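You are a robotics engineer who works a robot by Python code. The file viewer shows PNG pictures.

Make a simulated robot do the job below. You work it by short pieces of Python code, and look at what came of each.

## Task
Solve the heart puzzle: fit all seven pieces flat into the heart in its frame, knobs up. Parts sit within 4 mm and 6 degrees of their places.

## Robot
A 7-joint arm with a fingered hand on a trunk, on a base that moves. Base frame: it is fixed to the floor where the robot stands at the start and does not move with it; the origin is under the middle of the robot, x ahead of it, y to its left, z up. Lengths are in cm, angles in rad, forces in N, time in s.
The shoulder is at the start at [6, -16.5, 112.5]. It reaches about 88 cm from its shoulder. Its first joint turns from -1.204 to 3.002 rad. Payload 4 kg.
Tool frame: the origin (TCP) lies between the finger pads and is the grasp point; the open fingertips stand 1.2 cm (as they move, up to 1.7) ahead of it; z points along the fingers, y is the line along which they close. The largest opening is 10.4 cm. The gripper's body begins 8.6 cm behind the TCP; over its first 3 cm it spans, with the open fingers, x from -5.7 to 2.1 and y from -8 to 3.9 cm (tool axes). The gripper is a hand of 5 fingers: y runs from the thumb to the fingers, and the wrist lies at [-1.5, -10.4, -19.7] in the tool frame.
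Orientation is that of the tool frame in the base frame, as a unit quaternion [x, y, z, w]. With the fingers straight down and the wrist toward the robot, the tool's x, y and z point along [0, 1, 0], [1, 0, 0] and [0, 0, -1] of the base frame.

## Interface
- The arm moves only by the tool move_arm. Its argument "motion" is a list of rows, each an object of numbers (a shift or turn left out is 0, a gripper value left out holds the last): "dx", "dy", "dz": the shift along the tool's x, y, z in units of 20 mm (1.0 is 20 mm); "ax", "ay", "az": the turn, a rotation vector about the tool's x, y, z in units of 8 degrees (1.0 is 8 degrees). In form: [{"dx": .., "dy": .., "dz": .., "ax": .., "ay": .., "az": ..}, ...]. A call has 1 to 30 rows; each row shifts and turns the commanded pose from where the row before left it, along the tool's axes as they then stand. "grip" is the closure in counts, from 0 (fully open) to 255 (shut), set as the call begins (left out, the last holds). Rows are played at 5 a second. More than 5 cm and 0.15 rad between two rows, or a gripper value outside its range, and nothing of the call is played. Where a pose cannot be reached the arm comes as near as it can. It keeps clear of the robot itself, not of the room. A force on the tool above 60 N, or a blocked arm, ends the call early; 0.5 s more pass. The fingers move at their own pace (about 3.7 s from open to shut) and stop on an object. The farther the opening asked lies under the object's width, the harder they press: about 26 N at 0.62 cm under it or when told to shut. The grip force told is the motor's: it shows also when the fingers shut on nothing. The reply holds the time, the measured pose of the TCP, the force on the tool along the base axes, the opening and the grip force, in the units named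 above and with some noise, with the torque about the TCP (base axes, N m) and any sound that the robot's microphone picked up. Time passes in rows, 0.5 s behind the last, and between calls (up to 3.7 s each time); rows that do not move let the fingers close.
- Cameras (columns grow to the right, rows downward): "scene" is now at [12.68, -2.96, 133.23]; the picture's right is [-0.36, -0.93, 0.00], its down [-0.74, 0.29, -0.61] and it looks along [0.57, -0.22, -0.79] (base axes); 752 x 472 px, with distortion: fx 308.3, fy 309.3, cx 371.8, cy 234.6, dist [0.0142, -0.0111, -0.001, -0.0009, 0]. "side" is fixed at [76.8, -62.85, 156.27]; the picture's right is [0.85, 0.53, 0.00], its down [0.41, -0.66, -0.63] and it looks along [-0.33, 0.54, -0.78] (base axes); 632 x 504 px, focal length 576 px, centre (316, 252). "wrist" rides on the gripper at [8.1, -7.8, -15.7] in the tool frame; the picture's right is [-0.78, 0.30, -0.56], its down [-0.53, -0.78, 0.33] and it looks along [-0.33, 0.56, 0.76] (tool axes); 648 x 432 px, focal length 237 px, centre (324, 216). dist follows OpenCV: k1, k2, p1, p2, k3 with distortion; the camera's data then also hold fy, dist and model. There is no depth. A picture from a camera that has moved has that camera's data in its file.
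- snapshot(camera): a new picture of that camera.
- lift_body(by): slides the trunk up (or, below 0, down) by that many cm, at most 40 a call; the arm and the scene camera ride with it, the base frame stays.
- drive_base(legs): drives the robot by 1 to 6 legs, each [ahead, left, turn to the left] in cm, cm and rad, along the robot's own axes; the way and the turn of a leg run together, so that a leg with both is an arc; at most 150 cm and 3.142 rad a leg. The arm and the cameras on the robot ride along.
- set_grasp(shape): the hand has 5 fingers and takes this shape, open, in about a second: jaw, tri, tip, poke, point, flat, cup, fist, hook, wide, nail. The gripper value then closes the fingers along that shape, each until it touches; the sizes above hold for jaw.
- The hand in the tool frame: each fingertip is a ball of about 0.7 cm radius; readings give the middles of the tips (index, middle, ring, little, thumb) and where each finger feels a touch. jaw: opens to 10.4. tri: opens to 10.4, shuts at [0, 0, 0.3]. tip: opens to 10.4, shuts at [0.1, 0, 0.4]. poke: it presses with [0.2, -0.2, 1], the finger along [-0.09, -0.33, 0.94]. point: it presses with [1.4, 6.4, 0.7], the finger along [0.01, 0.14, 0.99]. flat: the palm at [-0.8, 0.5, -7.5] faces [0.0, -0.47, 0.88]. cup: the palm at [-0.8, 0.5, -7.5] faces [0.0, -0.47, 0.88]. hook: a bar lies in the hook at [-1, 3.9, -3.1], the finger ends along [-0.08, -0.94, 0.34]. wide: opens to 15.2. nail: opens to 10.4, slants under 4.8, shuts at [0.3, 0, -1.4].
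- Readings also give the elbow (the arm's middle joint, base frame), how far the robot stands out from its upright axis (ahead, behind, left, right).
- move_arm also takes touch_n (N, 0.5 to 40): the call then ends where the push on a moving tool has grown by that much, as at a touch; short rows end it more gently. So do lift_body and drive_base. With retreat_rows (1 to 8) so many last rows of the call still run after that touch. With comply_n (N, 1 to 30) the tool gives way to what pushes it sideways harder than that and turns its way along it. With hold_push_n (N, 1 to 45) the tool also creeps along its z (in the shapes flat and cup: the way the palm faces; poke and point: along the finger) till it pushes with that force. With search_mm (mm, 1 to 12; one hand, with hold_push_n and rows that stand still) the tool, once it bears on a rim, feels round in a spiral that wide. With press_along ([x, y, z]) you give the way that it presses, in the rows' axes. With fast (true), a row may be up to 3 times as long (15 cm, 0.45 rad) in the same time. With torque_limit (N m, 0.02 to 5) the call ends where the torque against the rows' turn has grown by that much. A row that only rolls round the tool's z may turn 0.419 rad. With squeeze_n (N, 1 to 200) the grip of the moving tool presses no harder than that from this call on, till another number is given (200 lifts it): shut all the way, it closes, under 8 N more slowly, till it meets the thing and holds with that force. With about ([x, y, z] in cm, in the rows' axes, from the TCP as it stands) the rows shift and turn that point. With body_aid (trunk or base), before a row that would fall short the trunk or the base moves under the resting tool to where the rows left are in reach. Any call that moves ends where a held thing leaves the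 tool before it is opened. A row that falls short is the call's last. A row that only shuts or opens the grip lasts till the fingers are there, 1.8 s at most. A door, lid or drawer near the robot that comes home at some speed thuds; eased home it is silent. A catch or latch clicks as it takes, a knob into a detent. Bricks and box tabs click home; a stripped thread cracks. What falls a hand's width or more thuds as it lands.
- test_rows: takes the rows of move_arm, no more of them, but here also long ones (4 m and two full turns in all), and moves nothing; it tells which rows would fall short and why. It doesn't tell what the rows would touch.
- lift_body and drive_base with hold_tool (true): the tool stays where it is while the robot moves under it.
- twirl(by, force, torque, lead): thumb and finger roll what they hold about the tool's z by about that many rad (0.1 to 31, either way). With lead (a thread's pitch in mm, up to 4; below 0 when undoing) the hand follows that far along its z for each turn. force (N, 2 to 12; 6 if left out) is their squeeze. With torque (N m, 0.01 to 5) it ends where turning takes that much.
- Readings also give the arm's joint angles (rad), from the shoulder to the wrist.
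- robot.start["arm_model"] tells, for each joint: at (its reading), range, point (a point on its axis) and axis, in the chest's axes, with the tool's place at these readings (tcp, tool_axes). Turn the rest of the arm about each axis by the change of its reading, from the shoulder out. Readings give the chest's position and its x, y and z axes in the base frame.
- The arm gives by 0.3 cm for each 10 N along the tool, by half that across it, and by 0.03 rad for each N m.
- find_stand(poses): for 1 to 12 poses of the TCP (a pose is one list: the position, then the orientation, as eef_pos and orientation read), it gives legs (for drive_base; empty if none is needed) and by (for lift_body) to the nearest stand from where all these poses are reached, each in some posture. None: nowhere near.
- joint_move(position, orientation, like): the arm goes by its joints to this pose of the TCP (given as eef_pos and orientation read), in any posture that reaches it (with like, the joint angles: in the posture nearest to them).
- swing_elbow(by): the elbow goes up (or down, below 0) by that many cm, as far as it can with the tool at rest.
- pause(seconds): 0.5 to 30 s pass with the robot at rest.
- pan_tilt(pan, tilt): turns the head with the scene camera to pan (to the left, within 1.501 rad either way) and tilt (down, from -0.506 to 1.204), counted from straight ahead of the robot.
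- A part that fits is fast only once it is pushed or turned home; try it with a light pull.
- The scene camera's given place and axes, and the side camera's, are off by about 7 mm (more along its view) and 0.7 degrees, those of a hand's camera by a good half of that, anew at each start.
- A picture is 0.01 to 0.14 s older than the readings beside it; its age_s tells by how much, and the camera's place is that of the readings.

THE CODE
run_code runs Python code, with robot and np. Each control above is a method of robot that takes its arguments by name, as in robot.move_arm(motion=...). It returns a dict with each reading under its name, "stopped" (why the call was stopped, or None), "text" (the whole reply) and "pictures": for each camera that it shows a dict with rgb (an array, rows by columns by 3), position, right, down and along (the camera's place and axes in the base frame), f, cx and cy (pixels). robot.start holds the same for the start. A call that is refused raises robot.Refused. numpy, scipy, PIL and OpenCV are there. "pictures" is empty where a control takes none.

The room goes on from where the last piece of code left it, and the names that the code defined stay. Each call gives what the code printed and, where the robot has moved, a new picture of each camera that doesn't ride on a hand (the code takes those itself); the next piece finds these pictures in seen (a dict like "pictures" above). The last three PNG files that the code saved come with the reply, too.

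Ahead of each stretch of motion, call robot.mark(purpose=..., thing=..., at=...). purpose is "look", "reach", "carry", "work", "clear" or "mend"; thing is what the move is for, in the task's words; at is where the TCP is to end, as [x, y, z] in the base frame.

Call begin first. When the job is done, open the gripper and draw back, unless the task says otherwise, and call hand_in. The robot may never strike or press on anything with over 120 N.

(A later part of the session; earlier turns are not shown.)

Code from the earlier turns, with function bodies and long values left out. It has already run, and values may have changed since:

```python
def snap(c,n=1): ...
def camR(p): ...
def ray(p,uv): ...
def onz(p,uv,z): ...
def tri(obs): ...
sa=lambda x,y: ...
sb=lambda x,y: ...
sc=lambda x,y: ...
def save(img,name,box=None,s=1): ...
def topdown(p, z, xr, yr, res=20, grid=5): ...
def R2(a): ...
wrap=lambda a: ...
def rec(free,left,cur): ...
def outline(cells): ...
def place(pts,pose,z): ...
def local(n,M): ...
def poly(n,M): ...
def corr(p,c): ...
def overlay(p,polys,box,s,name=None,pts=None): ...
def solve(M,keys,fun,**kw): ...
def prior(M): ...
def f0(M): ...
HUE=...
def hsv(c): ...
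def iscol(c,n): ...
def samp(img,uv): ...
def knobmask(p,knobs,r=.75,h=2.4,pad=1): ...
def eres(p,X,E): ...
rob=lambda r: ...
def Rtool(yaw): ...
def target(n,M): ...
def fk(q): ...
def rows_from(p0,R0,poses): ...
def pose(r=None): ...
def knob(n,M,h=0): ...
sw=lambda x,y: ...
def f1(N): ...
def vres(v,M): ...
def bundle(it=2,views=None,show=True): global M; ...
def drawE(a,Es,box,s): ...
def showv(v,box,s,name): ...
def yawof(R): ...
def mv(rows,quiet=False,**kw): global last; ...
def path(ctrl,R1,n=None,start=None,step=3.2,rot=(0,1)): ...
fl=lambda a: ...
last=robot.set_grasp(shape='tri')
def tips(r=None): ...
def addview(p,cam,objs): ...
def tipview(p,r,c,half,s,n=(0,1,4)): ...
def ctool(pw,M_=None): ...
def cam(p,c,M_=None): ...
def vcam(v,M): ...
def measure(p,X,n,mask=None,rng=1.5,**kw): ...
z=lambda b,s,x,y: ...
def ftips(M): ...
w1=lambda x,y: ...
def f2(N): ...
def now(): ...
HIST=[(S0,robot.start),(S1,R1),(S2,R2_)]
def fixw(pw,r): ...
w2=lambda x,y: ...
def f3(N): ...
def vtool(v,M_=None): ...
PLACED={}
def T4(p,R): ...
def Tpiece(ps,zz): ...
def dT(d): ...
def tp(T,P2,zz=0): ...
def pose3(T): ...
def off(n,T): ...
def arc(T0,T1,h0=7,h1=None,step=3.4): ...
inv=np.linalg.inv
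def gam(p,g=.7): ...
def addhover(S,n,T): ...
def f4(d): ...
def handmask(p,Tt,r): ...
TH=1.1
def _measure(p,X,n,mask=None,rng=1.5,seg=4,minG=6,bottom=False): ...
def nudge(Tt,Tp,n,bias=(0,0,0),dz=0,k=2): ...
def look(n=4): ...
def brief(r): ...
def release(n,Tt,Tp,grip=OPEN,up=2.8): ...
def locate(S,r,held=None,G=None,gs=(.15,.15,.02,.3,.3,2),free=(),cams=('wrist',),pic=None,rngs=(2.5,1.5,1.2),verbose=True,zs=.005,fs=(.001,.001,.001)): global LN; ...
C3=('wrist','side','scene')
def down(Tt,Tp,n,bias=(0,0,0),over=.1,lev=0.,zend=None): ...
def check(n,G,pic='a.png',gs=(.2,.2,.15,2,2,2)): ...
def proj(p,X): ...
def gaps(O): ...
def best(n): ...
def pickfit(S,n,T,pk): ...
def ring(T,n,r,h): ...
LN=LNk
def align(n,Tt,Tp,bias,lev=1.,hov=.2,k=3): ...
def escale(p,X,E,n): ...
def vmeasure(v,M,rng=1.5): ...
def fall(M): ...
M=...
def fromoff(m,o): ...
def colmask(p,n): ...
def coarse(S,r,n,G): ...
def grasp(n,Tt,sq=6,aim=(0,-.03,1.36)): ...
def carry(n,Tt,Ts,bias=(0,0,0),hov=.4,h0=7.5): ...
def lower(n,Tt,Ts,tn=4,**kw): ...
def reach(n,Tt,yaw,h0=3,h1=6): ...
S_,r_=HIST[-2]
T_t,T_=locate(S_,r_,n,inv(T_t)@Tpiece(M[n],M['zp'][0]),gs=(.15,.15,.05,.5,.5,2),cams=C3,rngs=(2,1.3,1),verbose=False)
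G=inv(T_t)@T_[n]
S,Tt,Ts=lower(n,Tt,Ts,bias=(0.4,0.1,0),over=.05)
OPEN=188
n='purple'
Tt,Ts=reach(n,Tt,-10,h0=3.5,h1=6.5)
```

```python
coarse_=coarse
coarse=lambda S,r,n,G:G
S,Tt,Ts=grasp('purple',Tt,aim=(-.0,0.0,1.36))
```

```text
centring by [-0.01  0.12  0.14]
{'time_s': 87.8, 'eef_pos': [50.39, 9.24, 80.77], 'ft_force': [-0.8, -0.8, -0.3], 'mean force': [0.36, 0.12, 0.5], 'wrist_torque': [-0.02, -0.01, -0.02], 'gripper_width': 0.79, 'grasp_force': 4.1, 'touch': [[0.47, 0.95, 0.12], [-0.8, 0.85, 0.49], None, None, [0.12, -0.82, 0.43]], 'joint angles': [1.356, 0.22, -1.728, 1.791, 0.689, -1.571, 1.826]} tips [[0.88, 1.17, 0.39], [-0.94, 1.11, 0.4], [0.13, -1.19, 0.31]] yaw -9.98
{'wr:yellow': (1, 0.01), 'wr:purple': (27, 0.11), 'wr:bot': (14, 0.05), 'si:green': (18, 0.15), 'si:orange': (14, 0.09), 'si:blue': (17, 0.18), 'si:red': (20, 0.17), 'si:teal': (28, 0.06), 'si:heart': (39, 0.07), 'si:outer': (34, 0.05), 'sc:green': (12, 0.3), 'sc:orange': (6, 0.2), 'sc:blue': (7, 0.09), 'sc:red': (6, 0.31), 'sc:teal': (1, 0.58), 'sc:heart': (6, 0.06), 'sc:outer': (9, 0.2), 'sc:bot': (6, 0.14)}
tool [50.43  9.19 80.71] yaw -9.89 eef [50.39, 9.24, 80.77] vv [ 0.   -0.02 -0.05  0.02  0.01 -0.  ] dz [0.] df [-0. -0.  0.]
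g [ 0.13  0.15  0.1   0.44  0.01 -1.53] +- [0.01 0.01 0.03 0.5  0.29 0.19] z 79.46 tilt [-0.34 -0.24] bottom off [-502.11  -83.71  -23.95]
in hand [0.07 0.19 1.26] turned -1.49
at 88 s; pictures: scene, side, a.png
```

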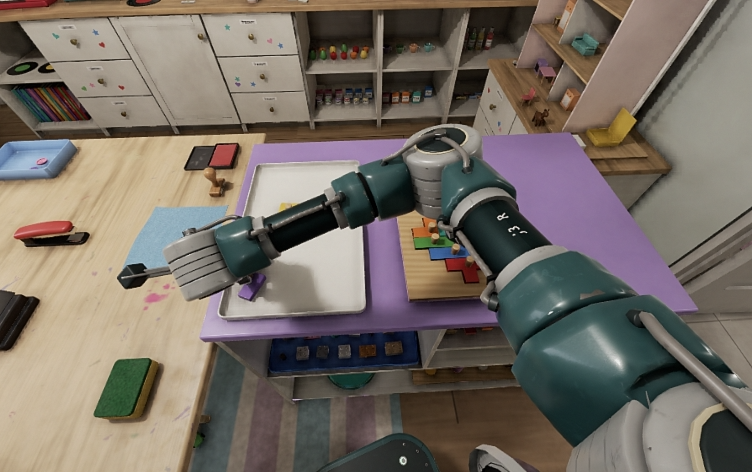

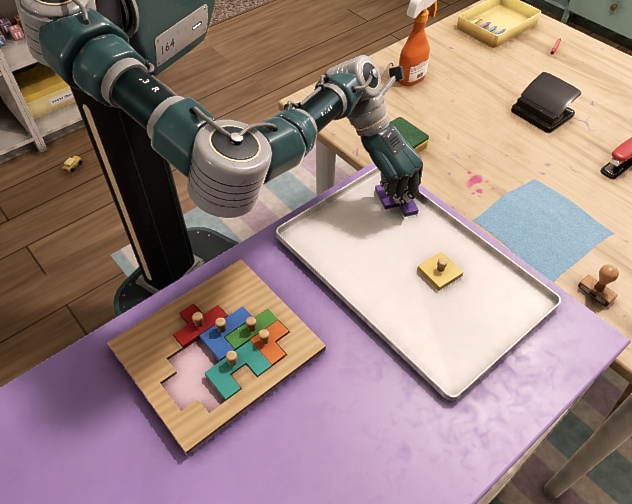

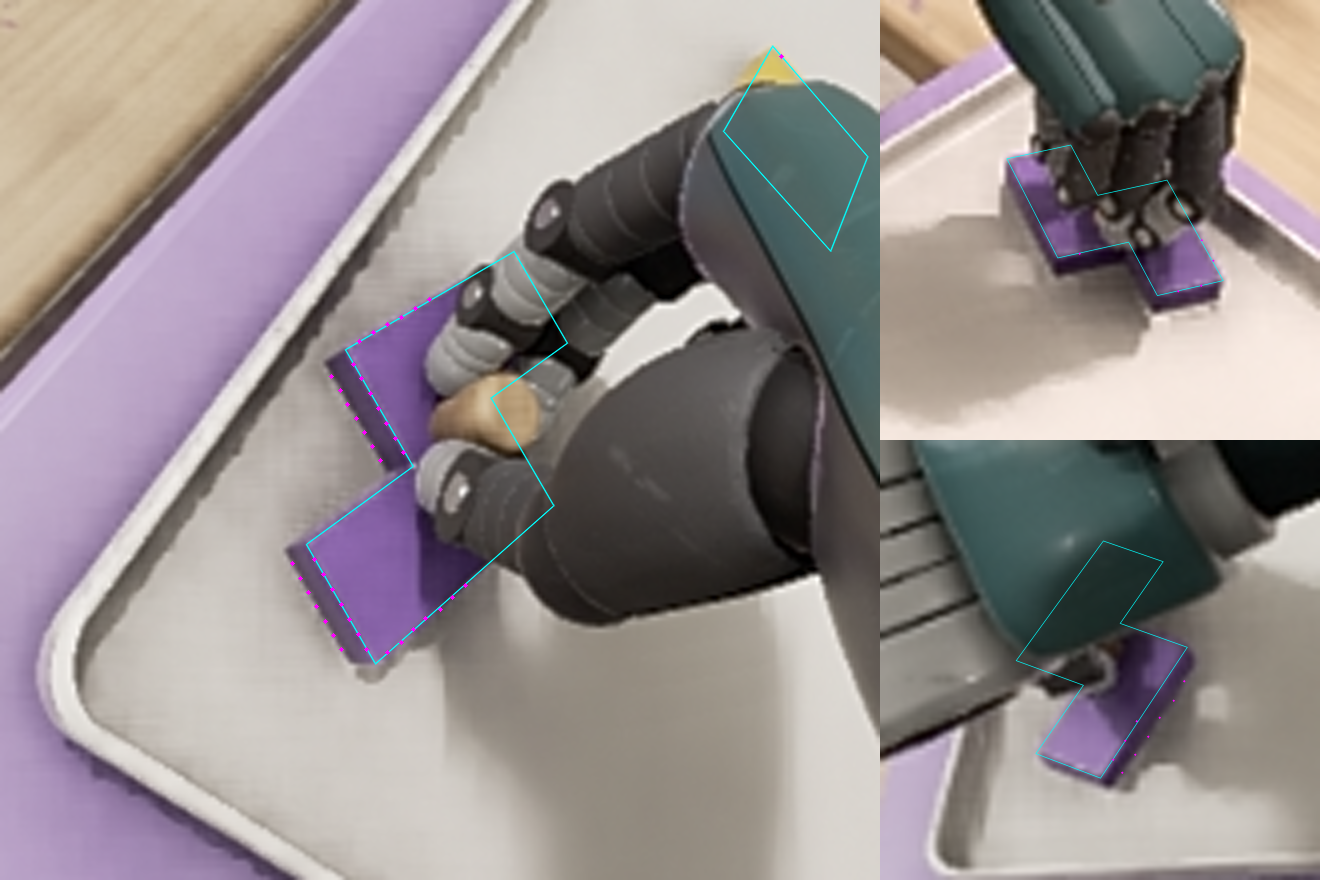

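```python
B=best(n)
S,Tt,Ts=carry(n,Tt,Ts,B,h0=8.5,hov=.35)
B=best(n)
```

```text
plan {'yellow': [-0.2, 0.3, -0.1], 'purple': [-0.2, -0.0, 0.0]} gaps {('frame', (0, 1)): 1.5, ('yellow', (-1, 0)): 1.8, ('frame', (0, -1)): 1.5, ('frame', (1, 0)): 1.7, ('yellow', (0, -1)): 1.5, ('teal', (-1, 0)): 1.7}
other knobs in tool {'green': [12.2, 4.5], 'orange': [10.8, 7.2], 'blue': [10.7, 0.2], 'red': [10.5, -3.5], 'teal': [6.0, 3.9]}
{'time_s': 93.5, 'eef_pos': [43.05, -41.13, 83.17], 'ft_force': [-0.1, 0.3, -0.7], 'wrist_torque': [0.01, -0.01, -0.03], 'gripper_width': 0.65, 'grasp_force': 5.7, 'touch': [[0.63, 0.85, 0.34], [-0.63, 0.74, 0.41], None, None, [-0.07, -0.65, 0.36]], 'joint angles': [1.36, 1.705, -1.703, 1.944, 1.454, -0.597, 0.023]} tips [[0.93, 1.13, 0.4], [-0.76, 1.02, 0.43], [-0.01, -1.08, 0.33]] yaw 13.97
{'wr:green': (45, 0.13), 'wr:orange': (33, 0.17), 'wr:blue': (57, 0.11), 'wr:red': (64, 0.18), 'wr:teal': (51, 0.08), 'wr:purple': (26, 0.07), 'wr:heart': (79, 0.14), 'wr:outer': (44, 0.09), 'wr:bot': (2, 0.35), 'si:green': (18, 0.21), 'si:orange': (14, 0.06), 'si:blue': (17, 0.16), 'si:red': (14, 0.18), 'si:teal': (24, 0.07), 'si:purple': (6, 0.03), 'si:heart': (22, 0.12), 'si:outer': (28, 0.03), 'si:bot': (2, 1.75), 'sc:green': (12, 0.25), 'sc:orange': (6, 0.1), 'sc:blue': (16, 0.18), 'sc:red': (9, 0.24), 'sc:teal': (11, 0.17), 'sc:purple': (6, 0.23), 'sc:heart': (12, 0.13), 'sc:outer': (19, 0.09), 'sc:bot': (4, 0.33)}
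tool [ 43.14 -41.24  82.93] yaw 13.92 eef [43.05, -41.13, 83.17] vv [ 0.04  0.11  0.11  0.12 -0.14  0.2 ] dz [0.007] df [-0.001 -0.     0.   ]
g [-0.   -0.02  0.02  0.24 -2.36  1.42] +- [0.01 0.01 0.02 0.56 0.56 0.18] z 81.69 tilt [-2.59 -0.17] bottom off [-0.15  0.13  1.25]
green [-0.23  0.19 -0.74]
orange [ 1.   -0.06 -0.14]
blue [-0.75 -0.28  0.07]
red [0.88 0.4  0.33]
teal [ 0.23  0.62 -0.  ]
purple [ 0.03 -0.33  1.25]
in hand [0.05 0.18 1.24]
plan {'yellow': [-0.2, 0.2, -0.1], 'purple': [-0.1, -0.0, -0.0]} gaps {('frame', (0, 1)): 1.5, ('yellow', (-1, 0)): 1.9, ('frame', (0, -1)): 1.5, ('frame', (1, 0)): 1.6, ('yellow', (0, -1)): 1.6, ('teal', (-1, 0)): 1.5}
at 93 s; pictures: scene, side, b.png
```

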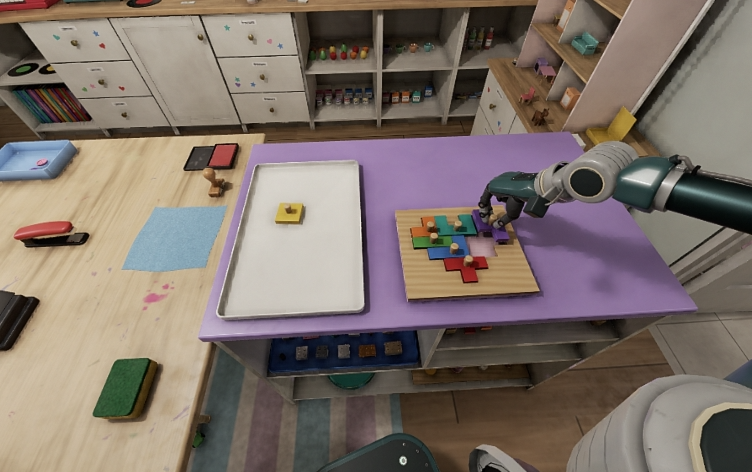

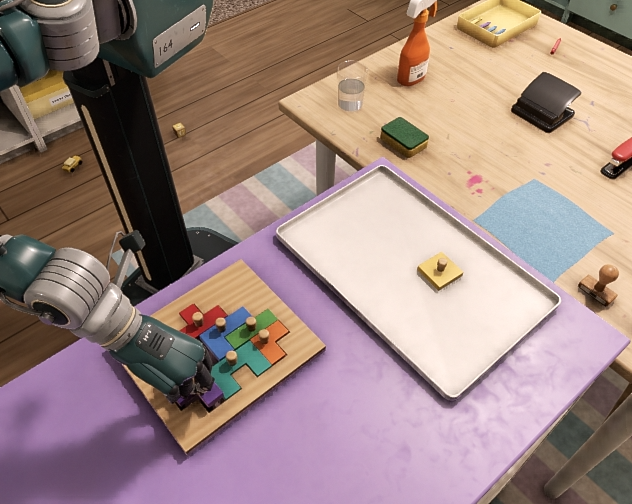

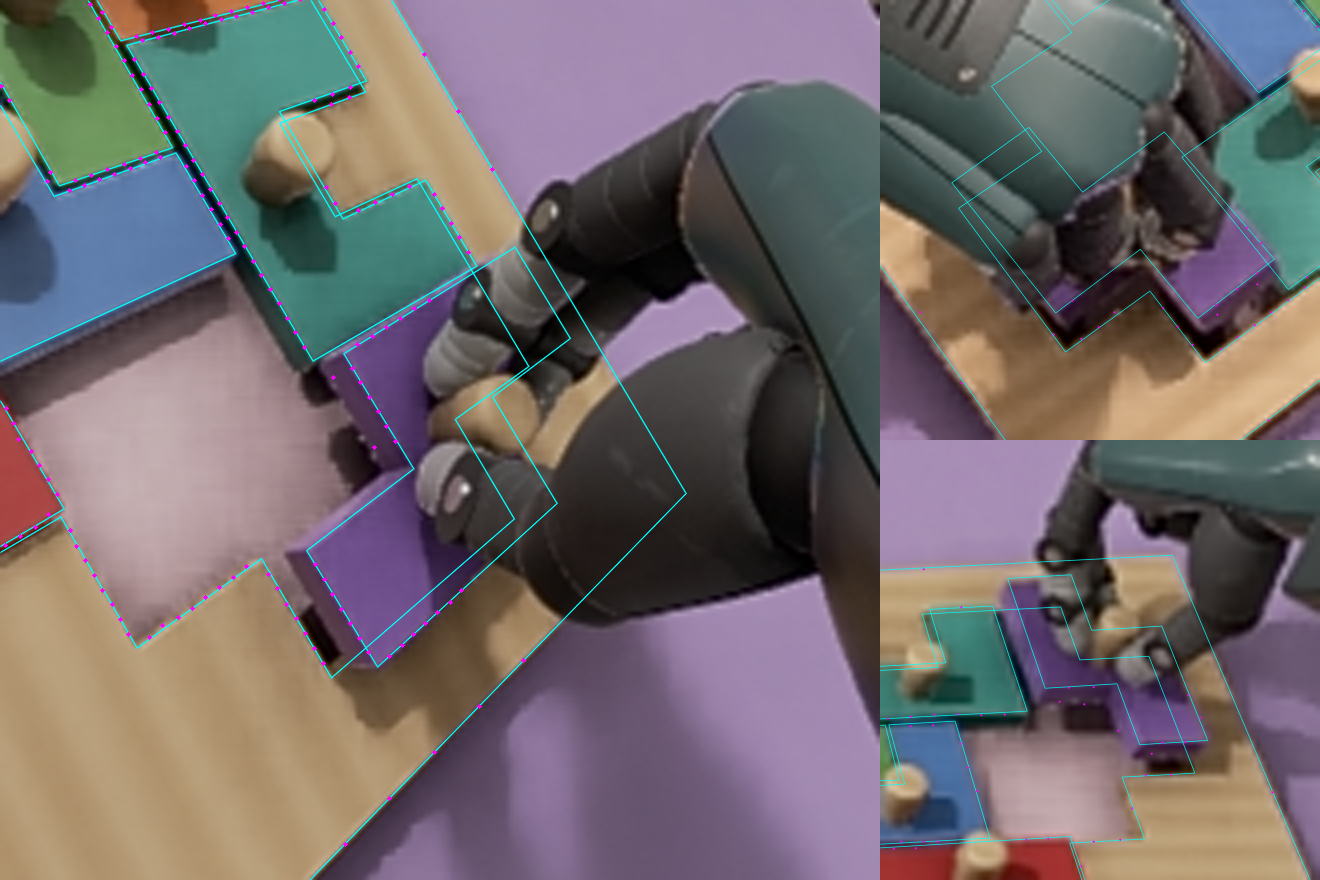

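```python
S,Tt,Ts=lower(n,Tt,Ts,bias=(0.3,0.1,0.1),over=.05,lev=.3)
```

```text
aim [ 43.15 -41.27  81.25] 12.77
{'stopped': "stopped in row 9: the force on the tool changed by as much as was asked; the commanded pose now lies on the row's line, as far along as the tool got", 'time_s': 96.2, 'eef_pos': [43.07, -41.15, 81.47], 'ft_force': [0.4, -0.3, -0.7], 'wrist_torque': [0.0, -0.05, 0.0], 'gripper_width': 0.59, 'grasp_force': 6.2, 'touch': [[0.5, 0.94, 0.16], [-0.73, 0.76, 0.72], None, None, [0.05, -0.7, 0.27]], 'joint angles': [1.333, 1.681, -1.723, 1.93, 1.403, -0.569, 0.079]} tips [[0.93, 1.13, 0.4], [-0.85, 0.9, 0.37], [0.09, -1.04, 0.27]] yaw 12.91
{'wr:green': (50, 0.12), 'wr:orange': (35, 0.18), 'wr:blue': (62, 0.13), 'wr:red': (83, 0.17), 'wr:teal': (54, 0.06), 'wr:purple': (28, 0.1), 'wr:heart': (90, 0.11), 'wr:outer': (39, 0.13), 'si:green': (18, 0.17), 'si:orange': (14, 0.09), 'si:blue': (16, 0.18), 'si:red': (16, 0.11), 'si:teal': (24, 0.09), 'si:purple': (5, 0.36), 'si:heart': (10, 0.12), 'si:outer': (29, 0.04), 'si:bot': (1, 0.63), 'sc:green': (12, 0.24), 'sc:orange': (6, 0.11), 'sc:blue': (17, 0.17), 'sc:red': (9, 0.27), 'sc:teal': (11, 0.14), 'sc:purple': (6, 0.22), 'sc:heart': (10, 0.17), 'sc:outer': (20, 0.09)}
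tool [ 43.16 -41.27  81.32] yaw 12.93 eef [43.07, -41.15, 81.47] vv [ 0.11  0.08  0.05  0.12 -0.2   0.12] dz [0.004] df [-0. -0.  0.]
g [-0.1   0.09  0.04  1.09  3.69 -1.4 ] +- [0.02 0.01 0.02 0.68 0.74 0.23] z 80.12 tilt [ 1.32 -2.  ] bottom off [-0.78 -1.54 -1.05]
green [-0.22  0.17 -0.79]
orange [ 0.88 -0.09 -0.01]
blue [-0.84 -0.32  0.02]
red [0.87 0.48 0.55]
teal [-0.    0.55 -0.1 ]
purple [-0.49 -1.18 -1.05]
at 96 s; pictures: scene, side, a.png
```

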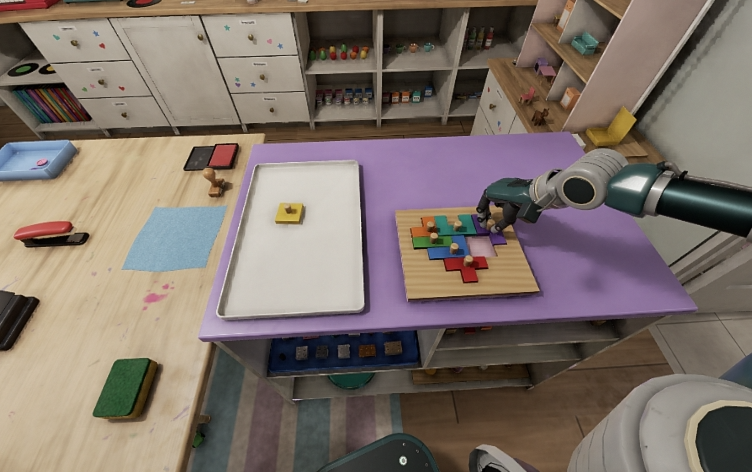

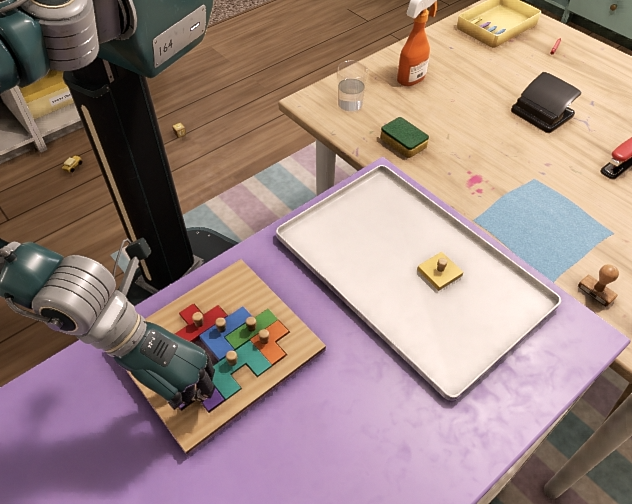

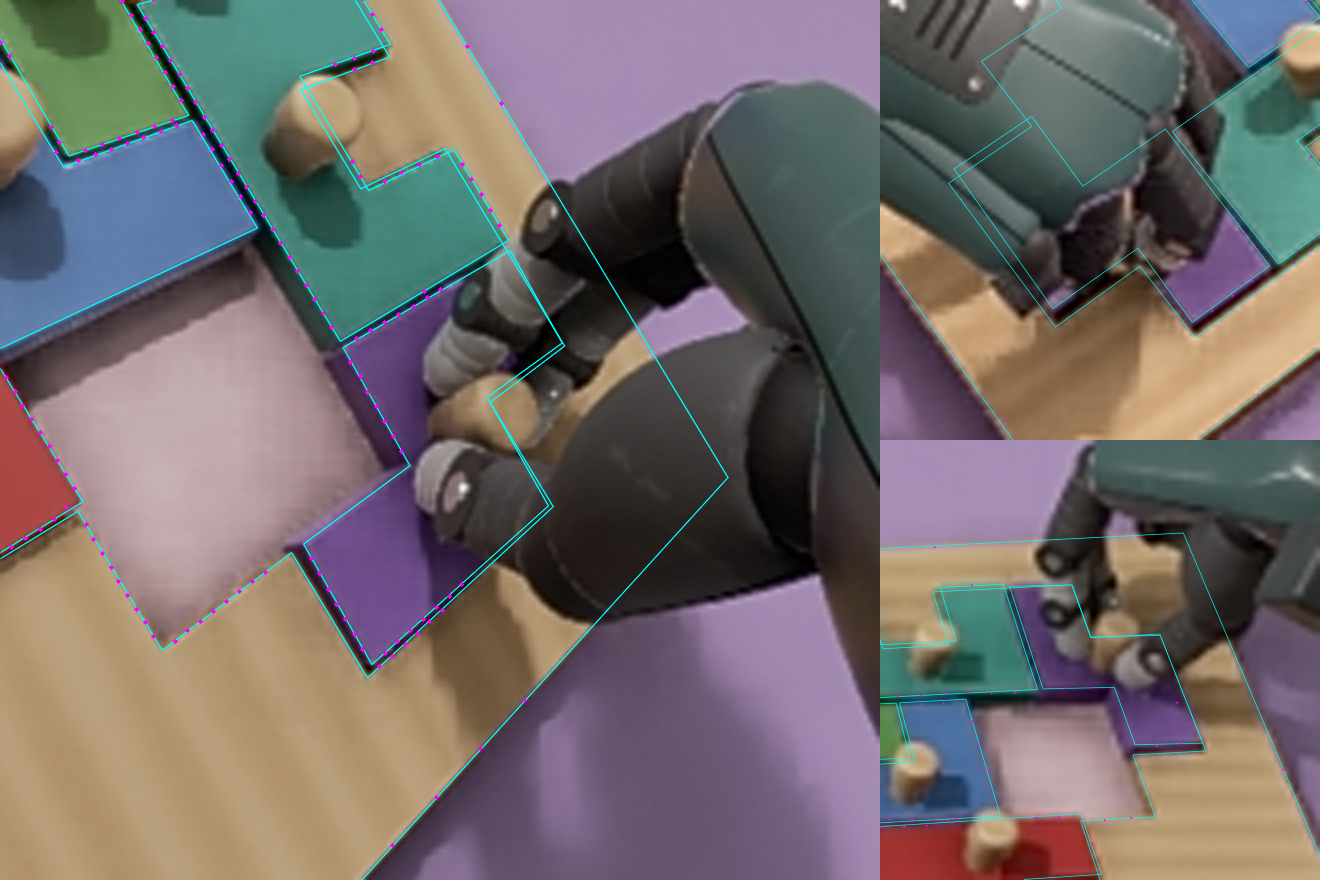

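```python
G=inv(Tt)@Ts[n]
mv(nudge(Tt,Ts[n],n,bias=(.4,.6,0),k=2))
S,Tt,Ts=check(n,G)
PLACED[n]=pose3(Ts[n]); best('yellow'); del PLACED[n]
```

```text
{'time_s': 96.9, 'eef_pos': [43.22, -41.39, 81.44], 'ft_force': [-0.5, 0.9, 0.0], 'wrist_torque': [0.01, -0.02, 0.02], 'gripper_width': 0.59, 'grasp_force': 5.9, 'touch': [[0.62, 0.92, 0.43], [-0.58, 0.66, 0.5], None, None, [0.07, -0.68, 0.32]], 'joint angles': [1.333, 1.679, -1.719, 1.916, 1.442, -0.571, 0.03]} tips [[0.93, 1.13, 0.4], [-0.85, 0.9, 0.37], [0.09, -1.04, 0.27]] yaw 13.65
{'wr:green': (50, 0.13), 'wr:orange': (35, 0.16), 'wr:blue': (62, 0.15), 'wr:red': (90, 0.2), 'wr:teal': (64, 0.08), 'wr:purple': (29, 0.09), 'wr:heart': (83, 0.12), 'wr:outer': (40, 0.09), 'wr:bot': (5, 0.05), 'si:green': (18, 0.15), 'si:orange': (14, 0.09), 'si:blue': (17, 0.17), 'si:red': (18, 0.11), 'si:teal': (24, 0.1), 'si:purple': (6, 0.18), 'si:heart': (10, 0.15), 'si:outer': (28, 0.04), 'si:bot': (3, 0.9), 'sc:green': (12, 0.23), 'sc:orange': (6, 0.15), 'sc:blue': (16, 0.15), 'sc:red': (9, 0.22), 'sc:teal': (11, 0.17), 'sc:purple': (6, 0.24), 'sc:heart': (9, 0.12), 'sc:outer': (19, 0.06), 'sc:bot': (1, 0.01)}
tool [ 43.24 -41.44  81.35] yaw 13.70 eef [43.22, -41.39, 81.44] vv [ 0.03  0.05 -0.05  0.1  -0.1   0.13] dz [0.006] df [-0. -0.  0.]
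g [-0.02  0.04  0.    0.73  0.59  0.6 ] +- [0.02 0.01 0.02 0.55 0.64 0.17] z 80.15 tilt [ 1.76 -2.92] bottom off [ 0.07 -0.6   0.33]
green [-0.15  0.18 -0.8 ]
orange [ 0.93 -0.11 -0.07]
blue [-0.76 -0.29  0.  ]
red [0.97 0.49 0.49]
teal [ 0.15  0.53 -0.09]
purple [ 0.5  -0.11  0.33]
plan {'yellow': [-0.1, 0.2, -0.1]} gaps {('blue', (-1, 0)): 2.4, ('frame', (0, -1)): 1.7, ('teal', (0, 1)): 2.0, ('purple', (1, 0)): 2.4, ('purple', (0, 1)): 1.3, ('frame', (1, 0)): 1.6, ('red', (0, -1)): 1.2}
at 97 s; pictures: scene, side, a.png
```

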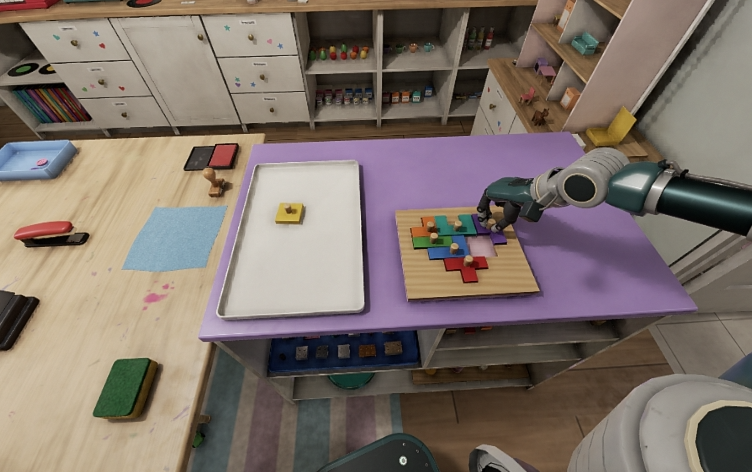

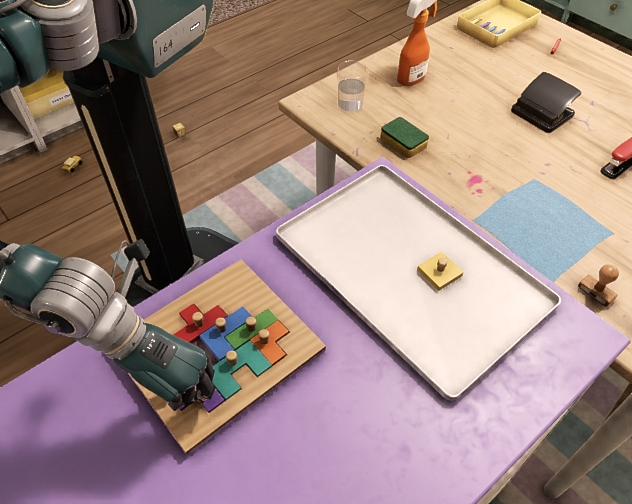

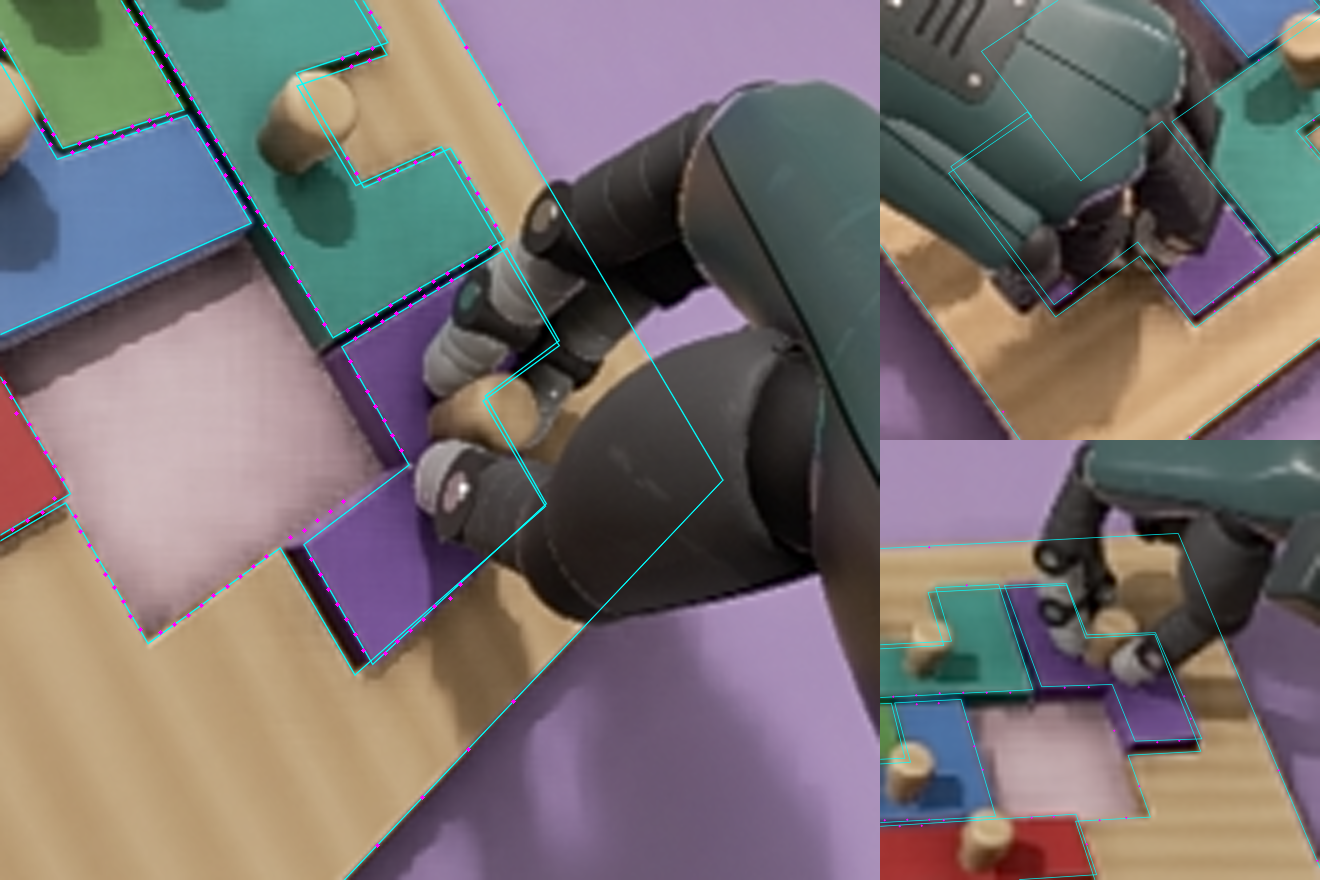

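```python
HG=1.38
Tt=release('purple',Tt,Ts['purple'],grip=OPEN)
n='yellow'; Tt,Ts=reach(n,Tt,4,h0=3.5,h1=6.5)
```

```text
{'time_s': 99.2, 'eef_pos': [43.23, -41.31, 84.25], 'ft_force': [-0.6, -0.8, 0.1], 'wrist_torque': [-0.01, -0.02, 0.02], 'gripper_width': 2.53, 'grasp_force': 0.0, 'joint angles': [1.358, 1.705, -1.66, 1.943, 1.475, -0.649, 0.016]} tips [[0.92, 2.16, 0.43], [-0.88, 2.08, 0.34], [0.05, -2.2, 0.33]] yaw 13.65
placed green [-0.27  0.17 -0.81]
placed orange [ 0.87 -0.11 -0.32]
placed blue [-0.76 -0.29  0.11]
placed red [0.76 0.45 0.46]
placed teal [ 0.15  0.55 -0.12]
placed purple [0.51 0.27 0.07]
{'time_s': 104.1, 'eef_pos': [64.15, -1.68, 80.81], 'ft_force': [-0.5, 0.5, 0.5], 'wrist_torque': [0.0, -0.03, 0.0], 'gripper_width': 2.54, 'grasp_force': 0.1, 'touch': [None, None, None, None, [0.47, -2.5, 1.33]], 'joint angles': [1.337, 0.471, -1.602, 1.508, 0.771, -1.108, 1.166]} tips [[0.92, 2.16, 0.43], [-0.88, 2.08, 0.34], [0.05, -2.2, 0.33]] yaw 4.21
{'wr:yellow': (10, 0.08), 'si:green': (17, 0.06), 'si:orange': (14, 0.03), 'si:blue': (16, 0.16), 'si:red': (19, 0.15), 'si:teal': (28, 0.06), 'si:purple': (21, 0.05), 'si:heart': (22, 0.15), 'si:outer': (34, 0.03), 'sc:green': (11, 0.47), 'sc:orange': (6, 0.2), 'sc:blue': (14, 0.14), 'sc:red': (9, 0.09), 'sc:teal': (15, 0.13), 'sc:purple': (8, 0.32), 'sc:heart': (7, 0.28), 'sc:outer': (20, 0.13)}
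tool [64.23 -1.75 80.71] yaw 4.32 eef [64.15, -1.68, 80.81] vv [ 0.01 -0.01  0.    0.02 -0.   -0.05] dz [0.002] df [-0. -0. -0.]
knob base in tool [-0.05  0.21  1.25]
green [ 0.06 -0.16 -0.39]
orange [ 1.28 -0.01  0.11]
blue [-0.47 -0.44  0.12]
red [1.67 0.17 0.84]
teal [ 0.08  0.72 -0.01]
purple [ 0.36  0.44 -0.03]
at 104 s; pictures: scene, side, a.png, b.png
```

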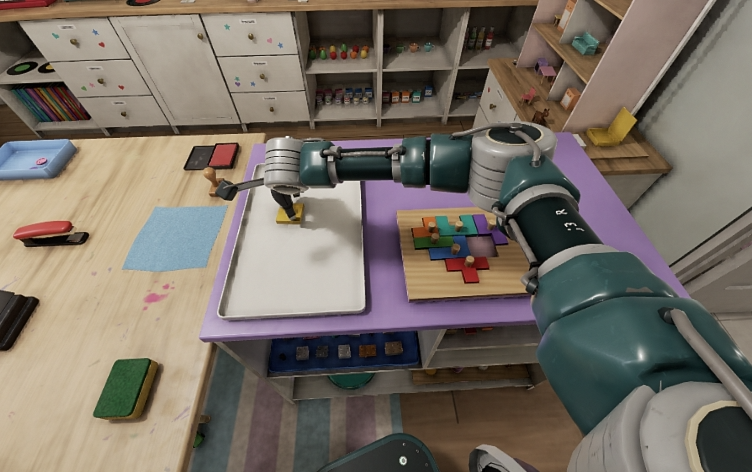

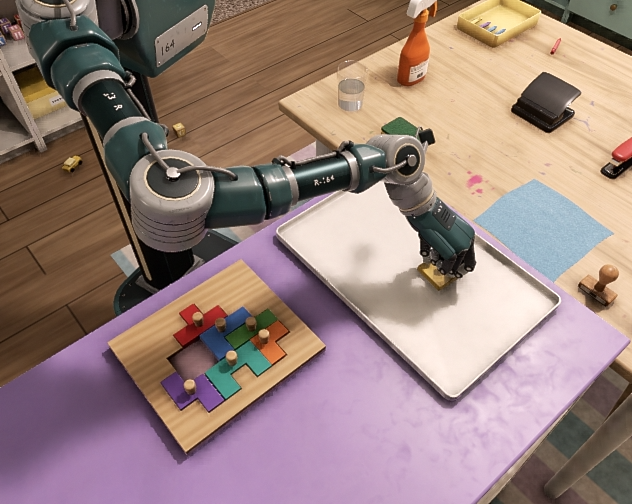

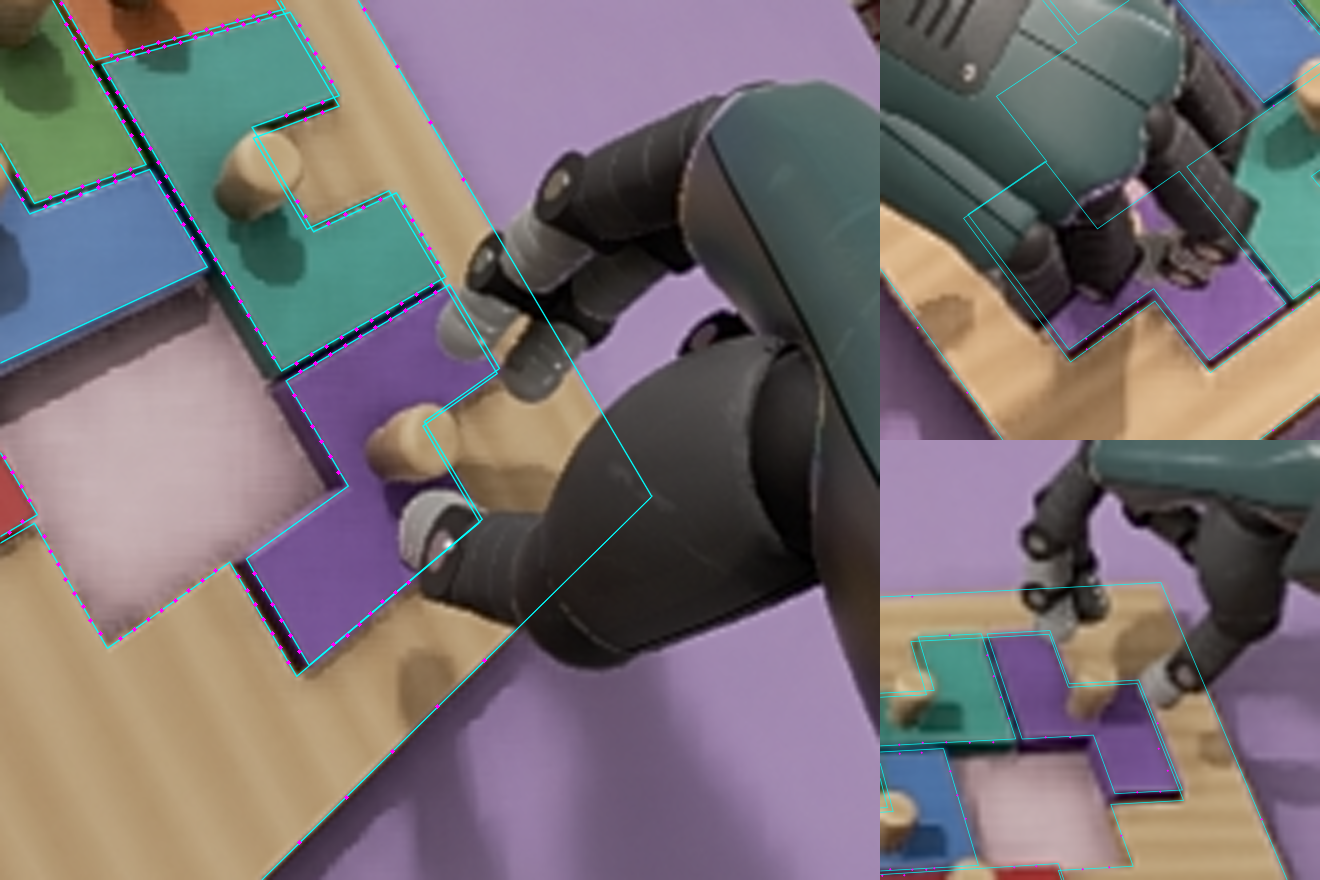

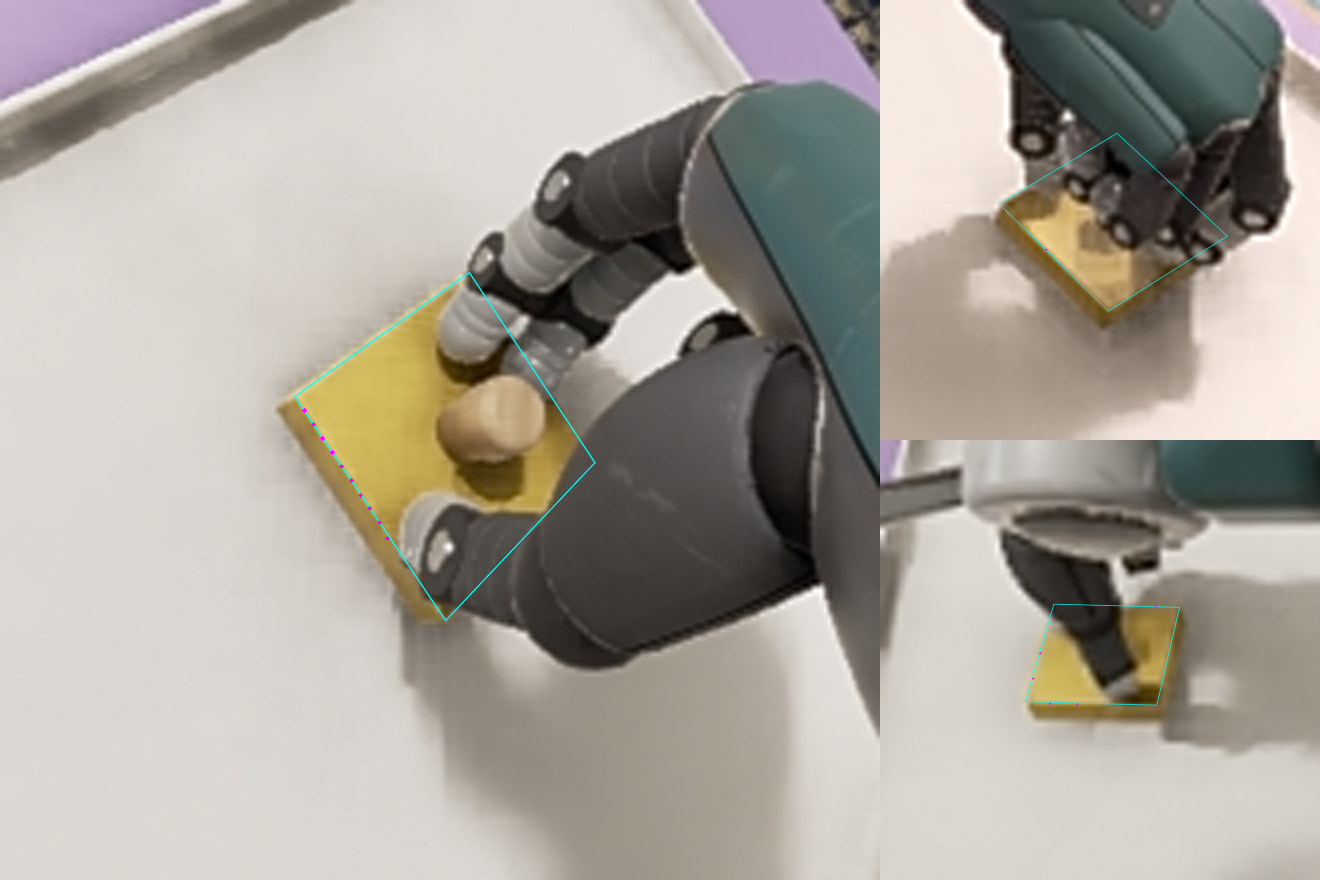

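```python
S,Tt,Ts=grasp('yellow',Tt,aim=(0.03,0.05,1.42))
```

```text
centring by [-0.08  0.16 -0.17]
{'time_s': 105.7, 'eef_pos': [64.28, -1.82, 80.91], 'ft_force': [-0.9, 1.1, 0.0], 'mean force': [0.15, -0.02, 0.03], 'wrist_torque': [0.05, 0.03, -0.03], 'gripper_width': 0.99, 'grasp_force': 5.9, 'touch': [[0.6, 0.85, 0.22], [-0.61, 0.69, 0.24], None, None, [-0.05, -0.52, 0.23]], 'joint angles': [1.339, 0.471, -1.6, 1.504, 0.775, -1.108, 1.159]} tips [[0.91, 1.07, 0.42], [-0.96, 1.08, 0.28], [-0.05, -1.2, 0.28]] yaw 4.21
{'wr:yellow': (28, 0.07), 'wr:bot': (5, 0.41), 'si:green': (17, 0.17), 'si:orange': (14, 0.04), 'si:blue': (17, 0.1), 'si:red': (20, 0.1), 'si:teal': (28, 0.09), 'si:purple': (21, 0.12), 'si:heart': (22, 0.15), 'si:outer': (34, 0.03), 'sc:green': (10, 0.29), 'sc:orange': (6, 0.27), 'sc:blue': (16, 0.14), 'sc:red': (9, 0.26), 'sc:teal': (15, 0.15), 'sc:purple': (9, 0.29), 'sc:heart': (10, 0.15), 'sc:outer': (20, 0.11), 'sc:bot': (3, 0.3)}
tool [64.32 -1.94 80.78] yaw 4.22 eef [64.28, -1.82, 80.91] vv [ 0.02  0.04  0.02 -0.04 -0.01  0.02] dz [0.] df [-0. -0. -0.]
g [-0.08  0.04  0.38  7.39  1.88 -2.4 ] +- [0.01 0.03 0.06 0.55 0.81 0.3 ] z 79.74 tilt [-7.5   1.28] bottom off [-410.59  124.88   -7.88]
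in hand [0.08 0.12 1.04] turned -2.38
at 106 s; pictures: scene, side, a.png
```

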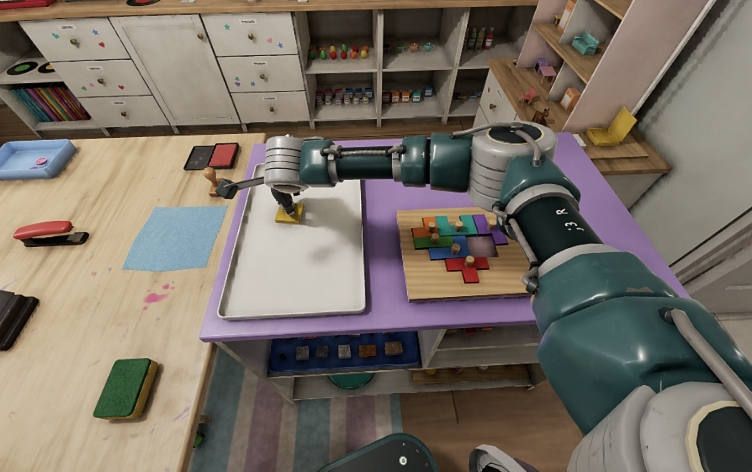

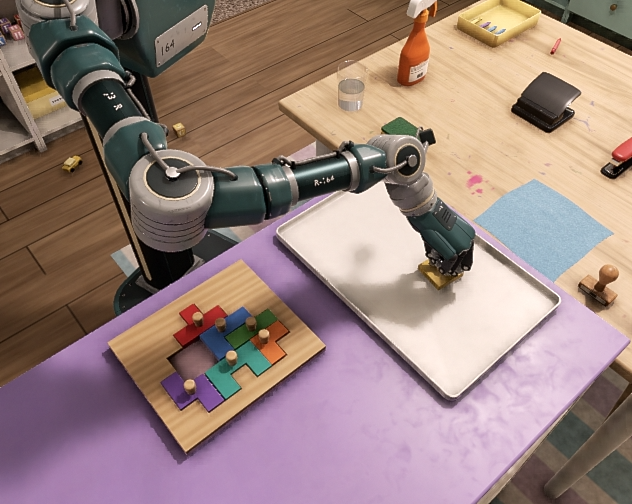

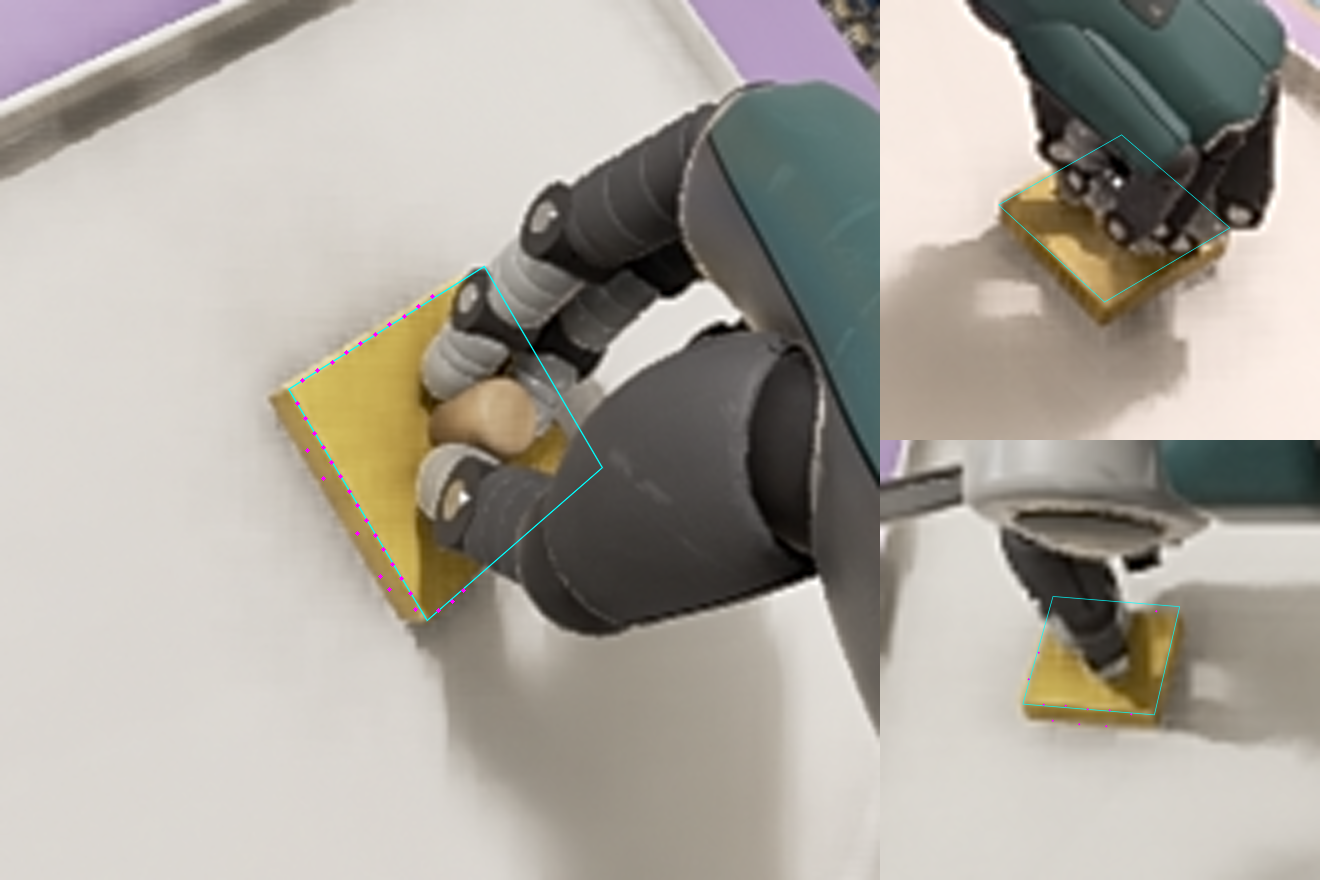

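```python
Ta=Ts[n].copy()
G0=inv(Tt)@Tpiece(M[n]+[0.1,0.05,-2.5],M['zp'][0])
Tt,Ts=locate(S,last,n,G0,gs=(.15,.15,.01,.1,.1,2),cams=C3,rngs=(2,1.3,1))
def cmp(S,n,TT,name='a.png'):
    C={'wrist':vcam(dict(cam='wrist',p=S['wrist'],key='vv'),LN),'side':cam(S['side'],'side'),'scene':corr(cam(S['scene'],'scene'),LN['vs'])}; rows=[]
    for T in TT:
        r=[]
        for c,p in C.items():
            h,s={'wrist':(55,4),'side':(27.5,8),'scene':(20,11)}[c]; u=proj(p,TT[0][:3,3])[0]; b0=(u-h).astype(int); b=np.r_[b0,b0+int(2*h)]
            r.append(overlay(gam(p,.85),[] if T is None else [tp(T,local(n,M)),tp(T,local(n,M),-TH),ring(T,n,.75,2.0)],b,s))
        rows.append(np.hstack(r))
    save(np.vstack(rows),name)
cmp(S,n,[Ta,Ts[n],None])
```

```text
{'wr:yellow': (29, 0.09), 'wr:bot': (1, 1.88), 'si:green': (17, 0.17), 'si:orange': (14, 0.04), 'si:blue': (17, 0.1), 'si:red': (20, 0.1), 'si:teal': (28, 0.09), 'si:purple': (21, 0.12), 'si:heart': (22, 0.15), 'si:outer': (34, 0.03), 'sc:green': (10, 0.28), 'sc:orange': (6, 0.29), 'sc:blue': (16, 0.14), 'sc:red': (9, 0.26), 'sc:teal': (15, 0.15), 'sc:purple': (9, 0.3), 'sc:heart': (10, 0.15), 'sc:outer': (20, 0.12), 'sc:bot': (3, 0.11)}
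tool [64.36 -1.89 80.84] yaw 4.24 eef [64.28, -1.82, 80.91] vv [ 0.02 -0.02 -0.01  0.02  0.02  0.01] dz [0.] df [-0. -0. -0.]
g [ 0.16 -0.06  0.    0.01  0.02 -0.94] +- [0.01 0.01 0.01 0.1  0.1  0.17] z 79.52 tilt [-0.08 -0.01] bottom off [-410.94  123.6    -8.91]
at 106 s; pictures: a.png
```

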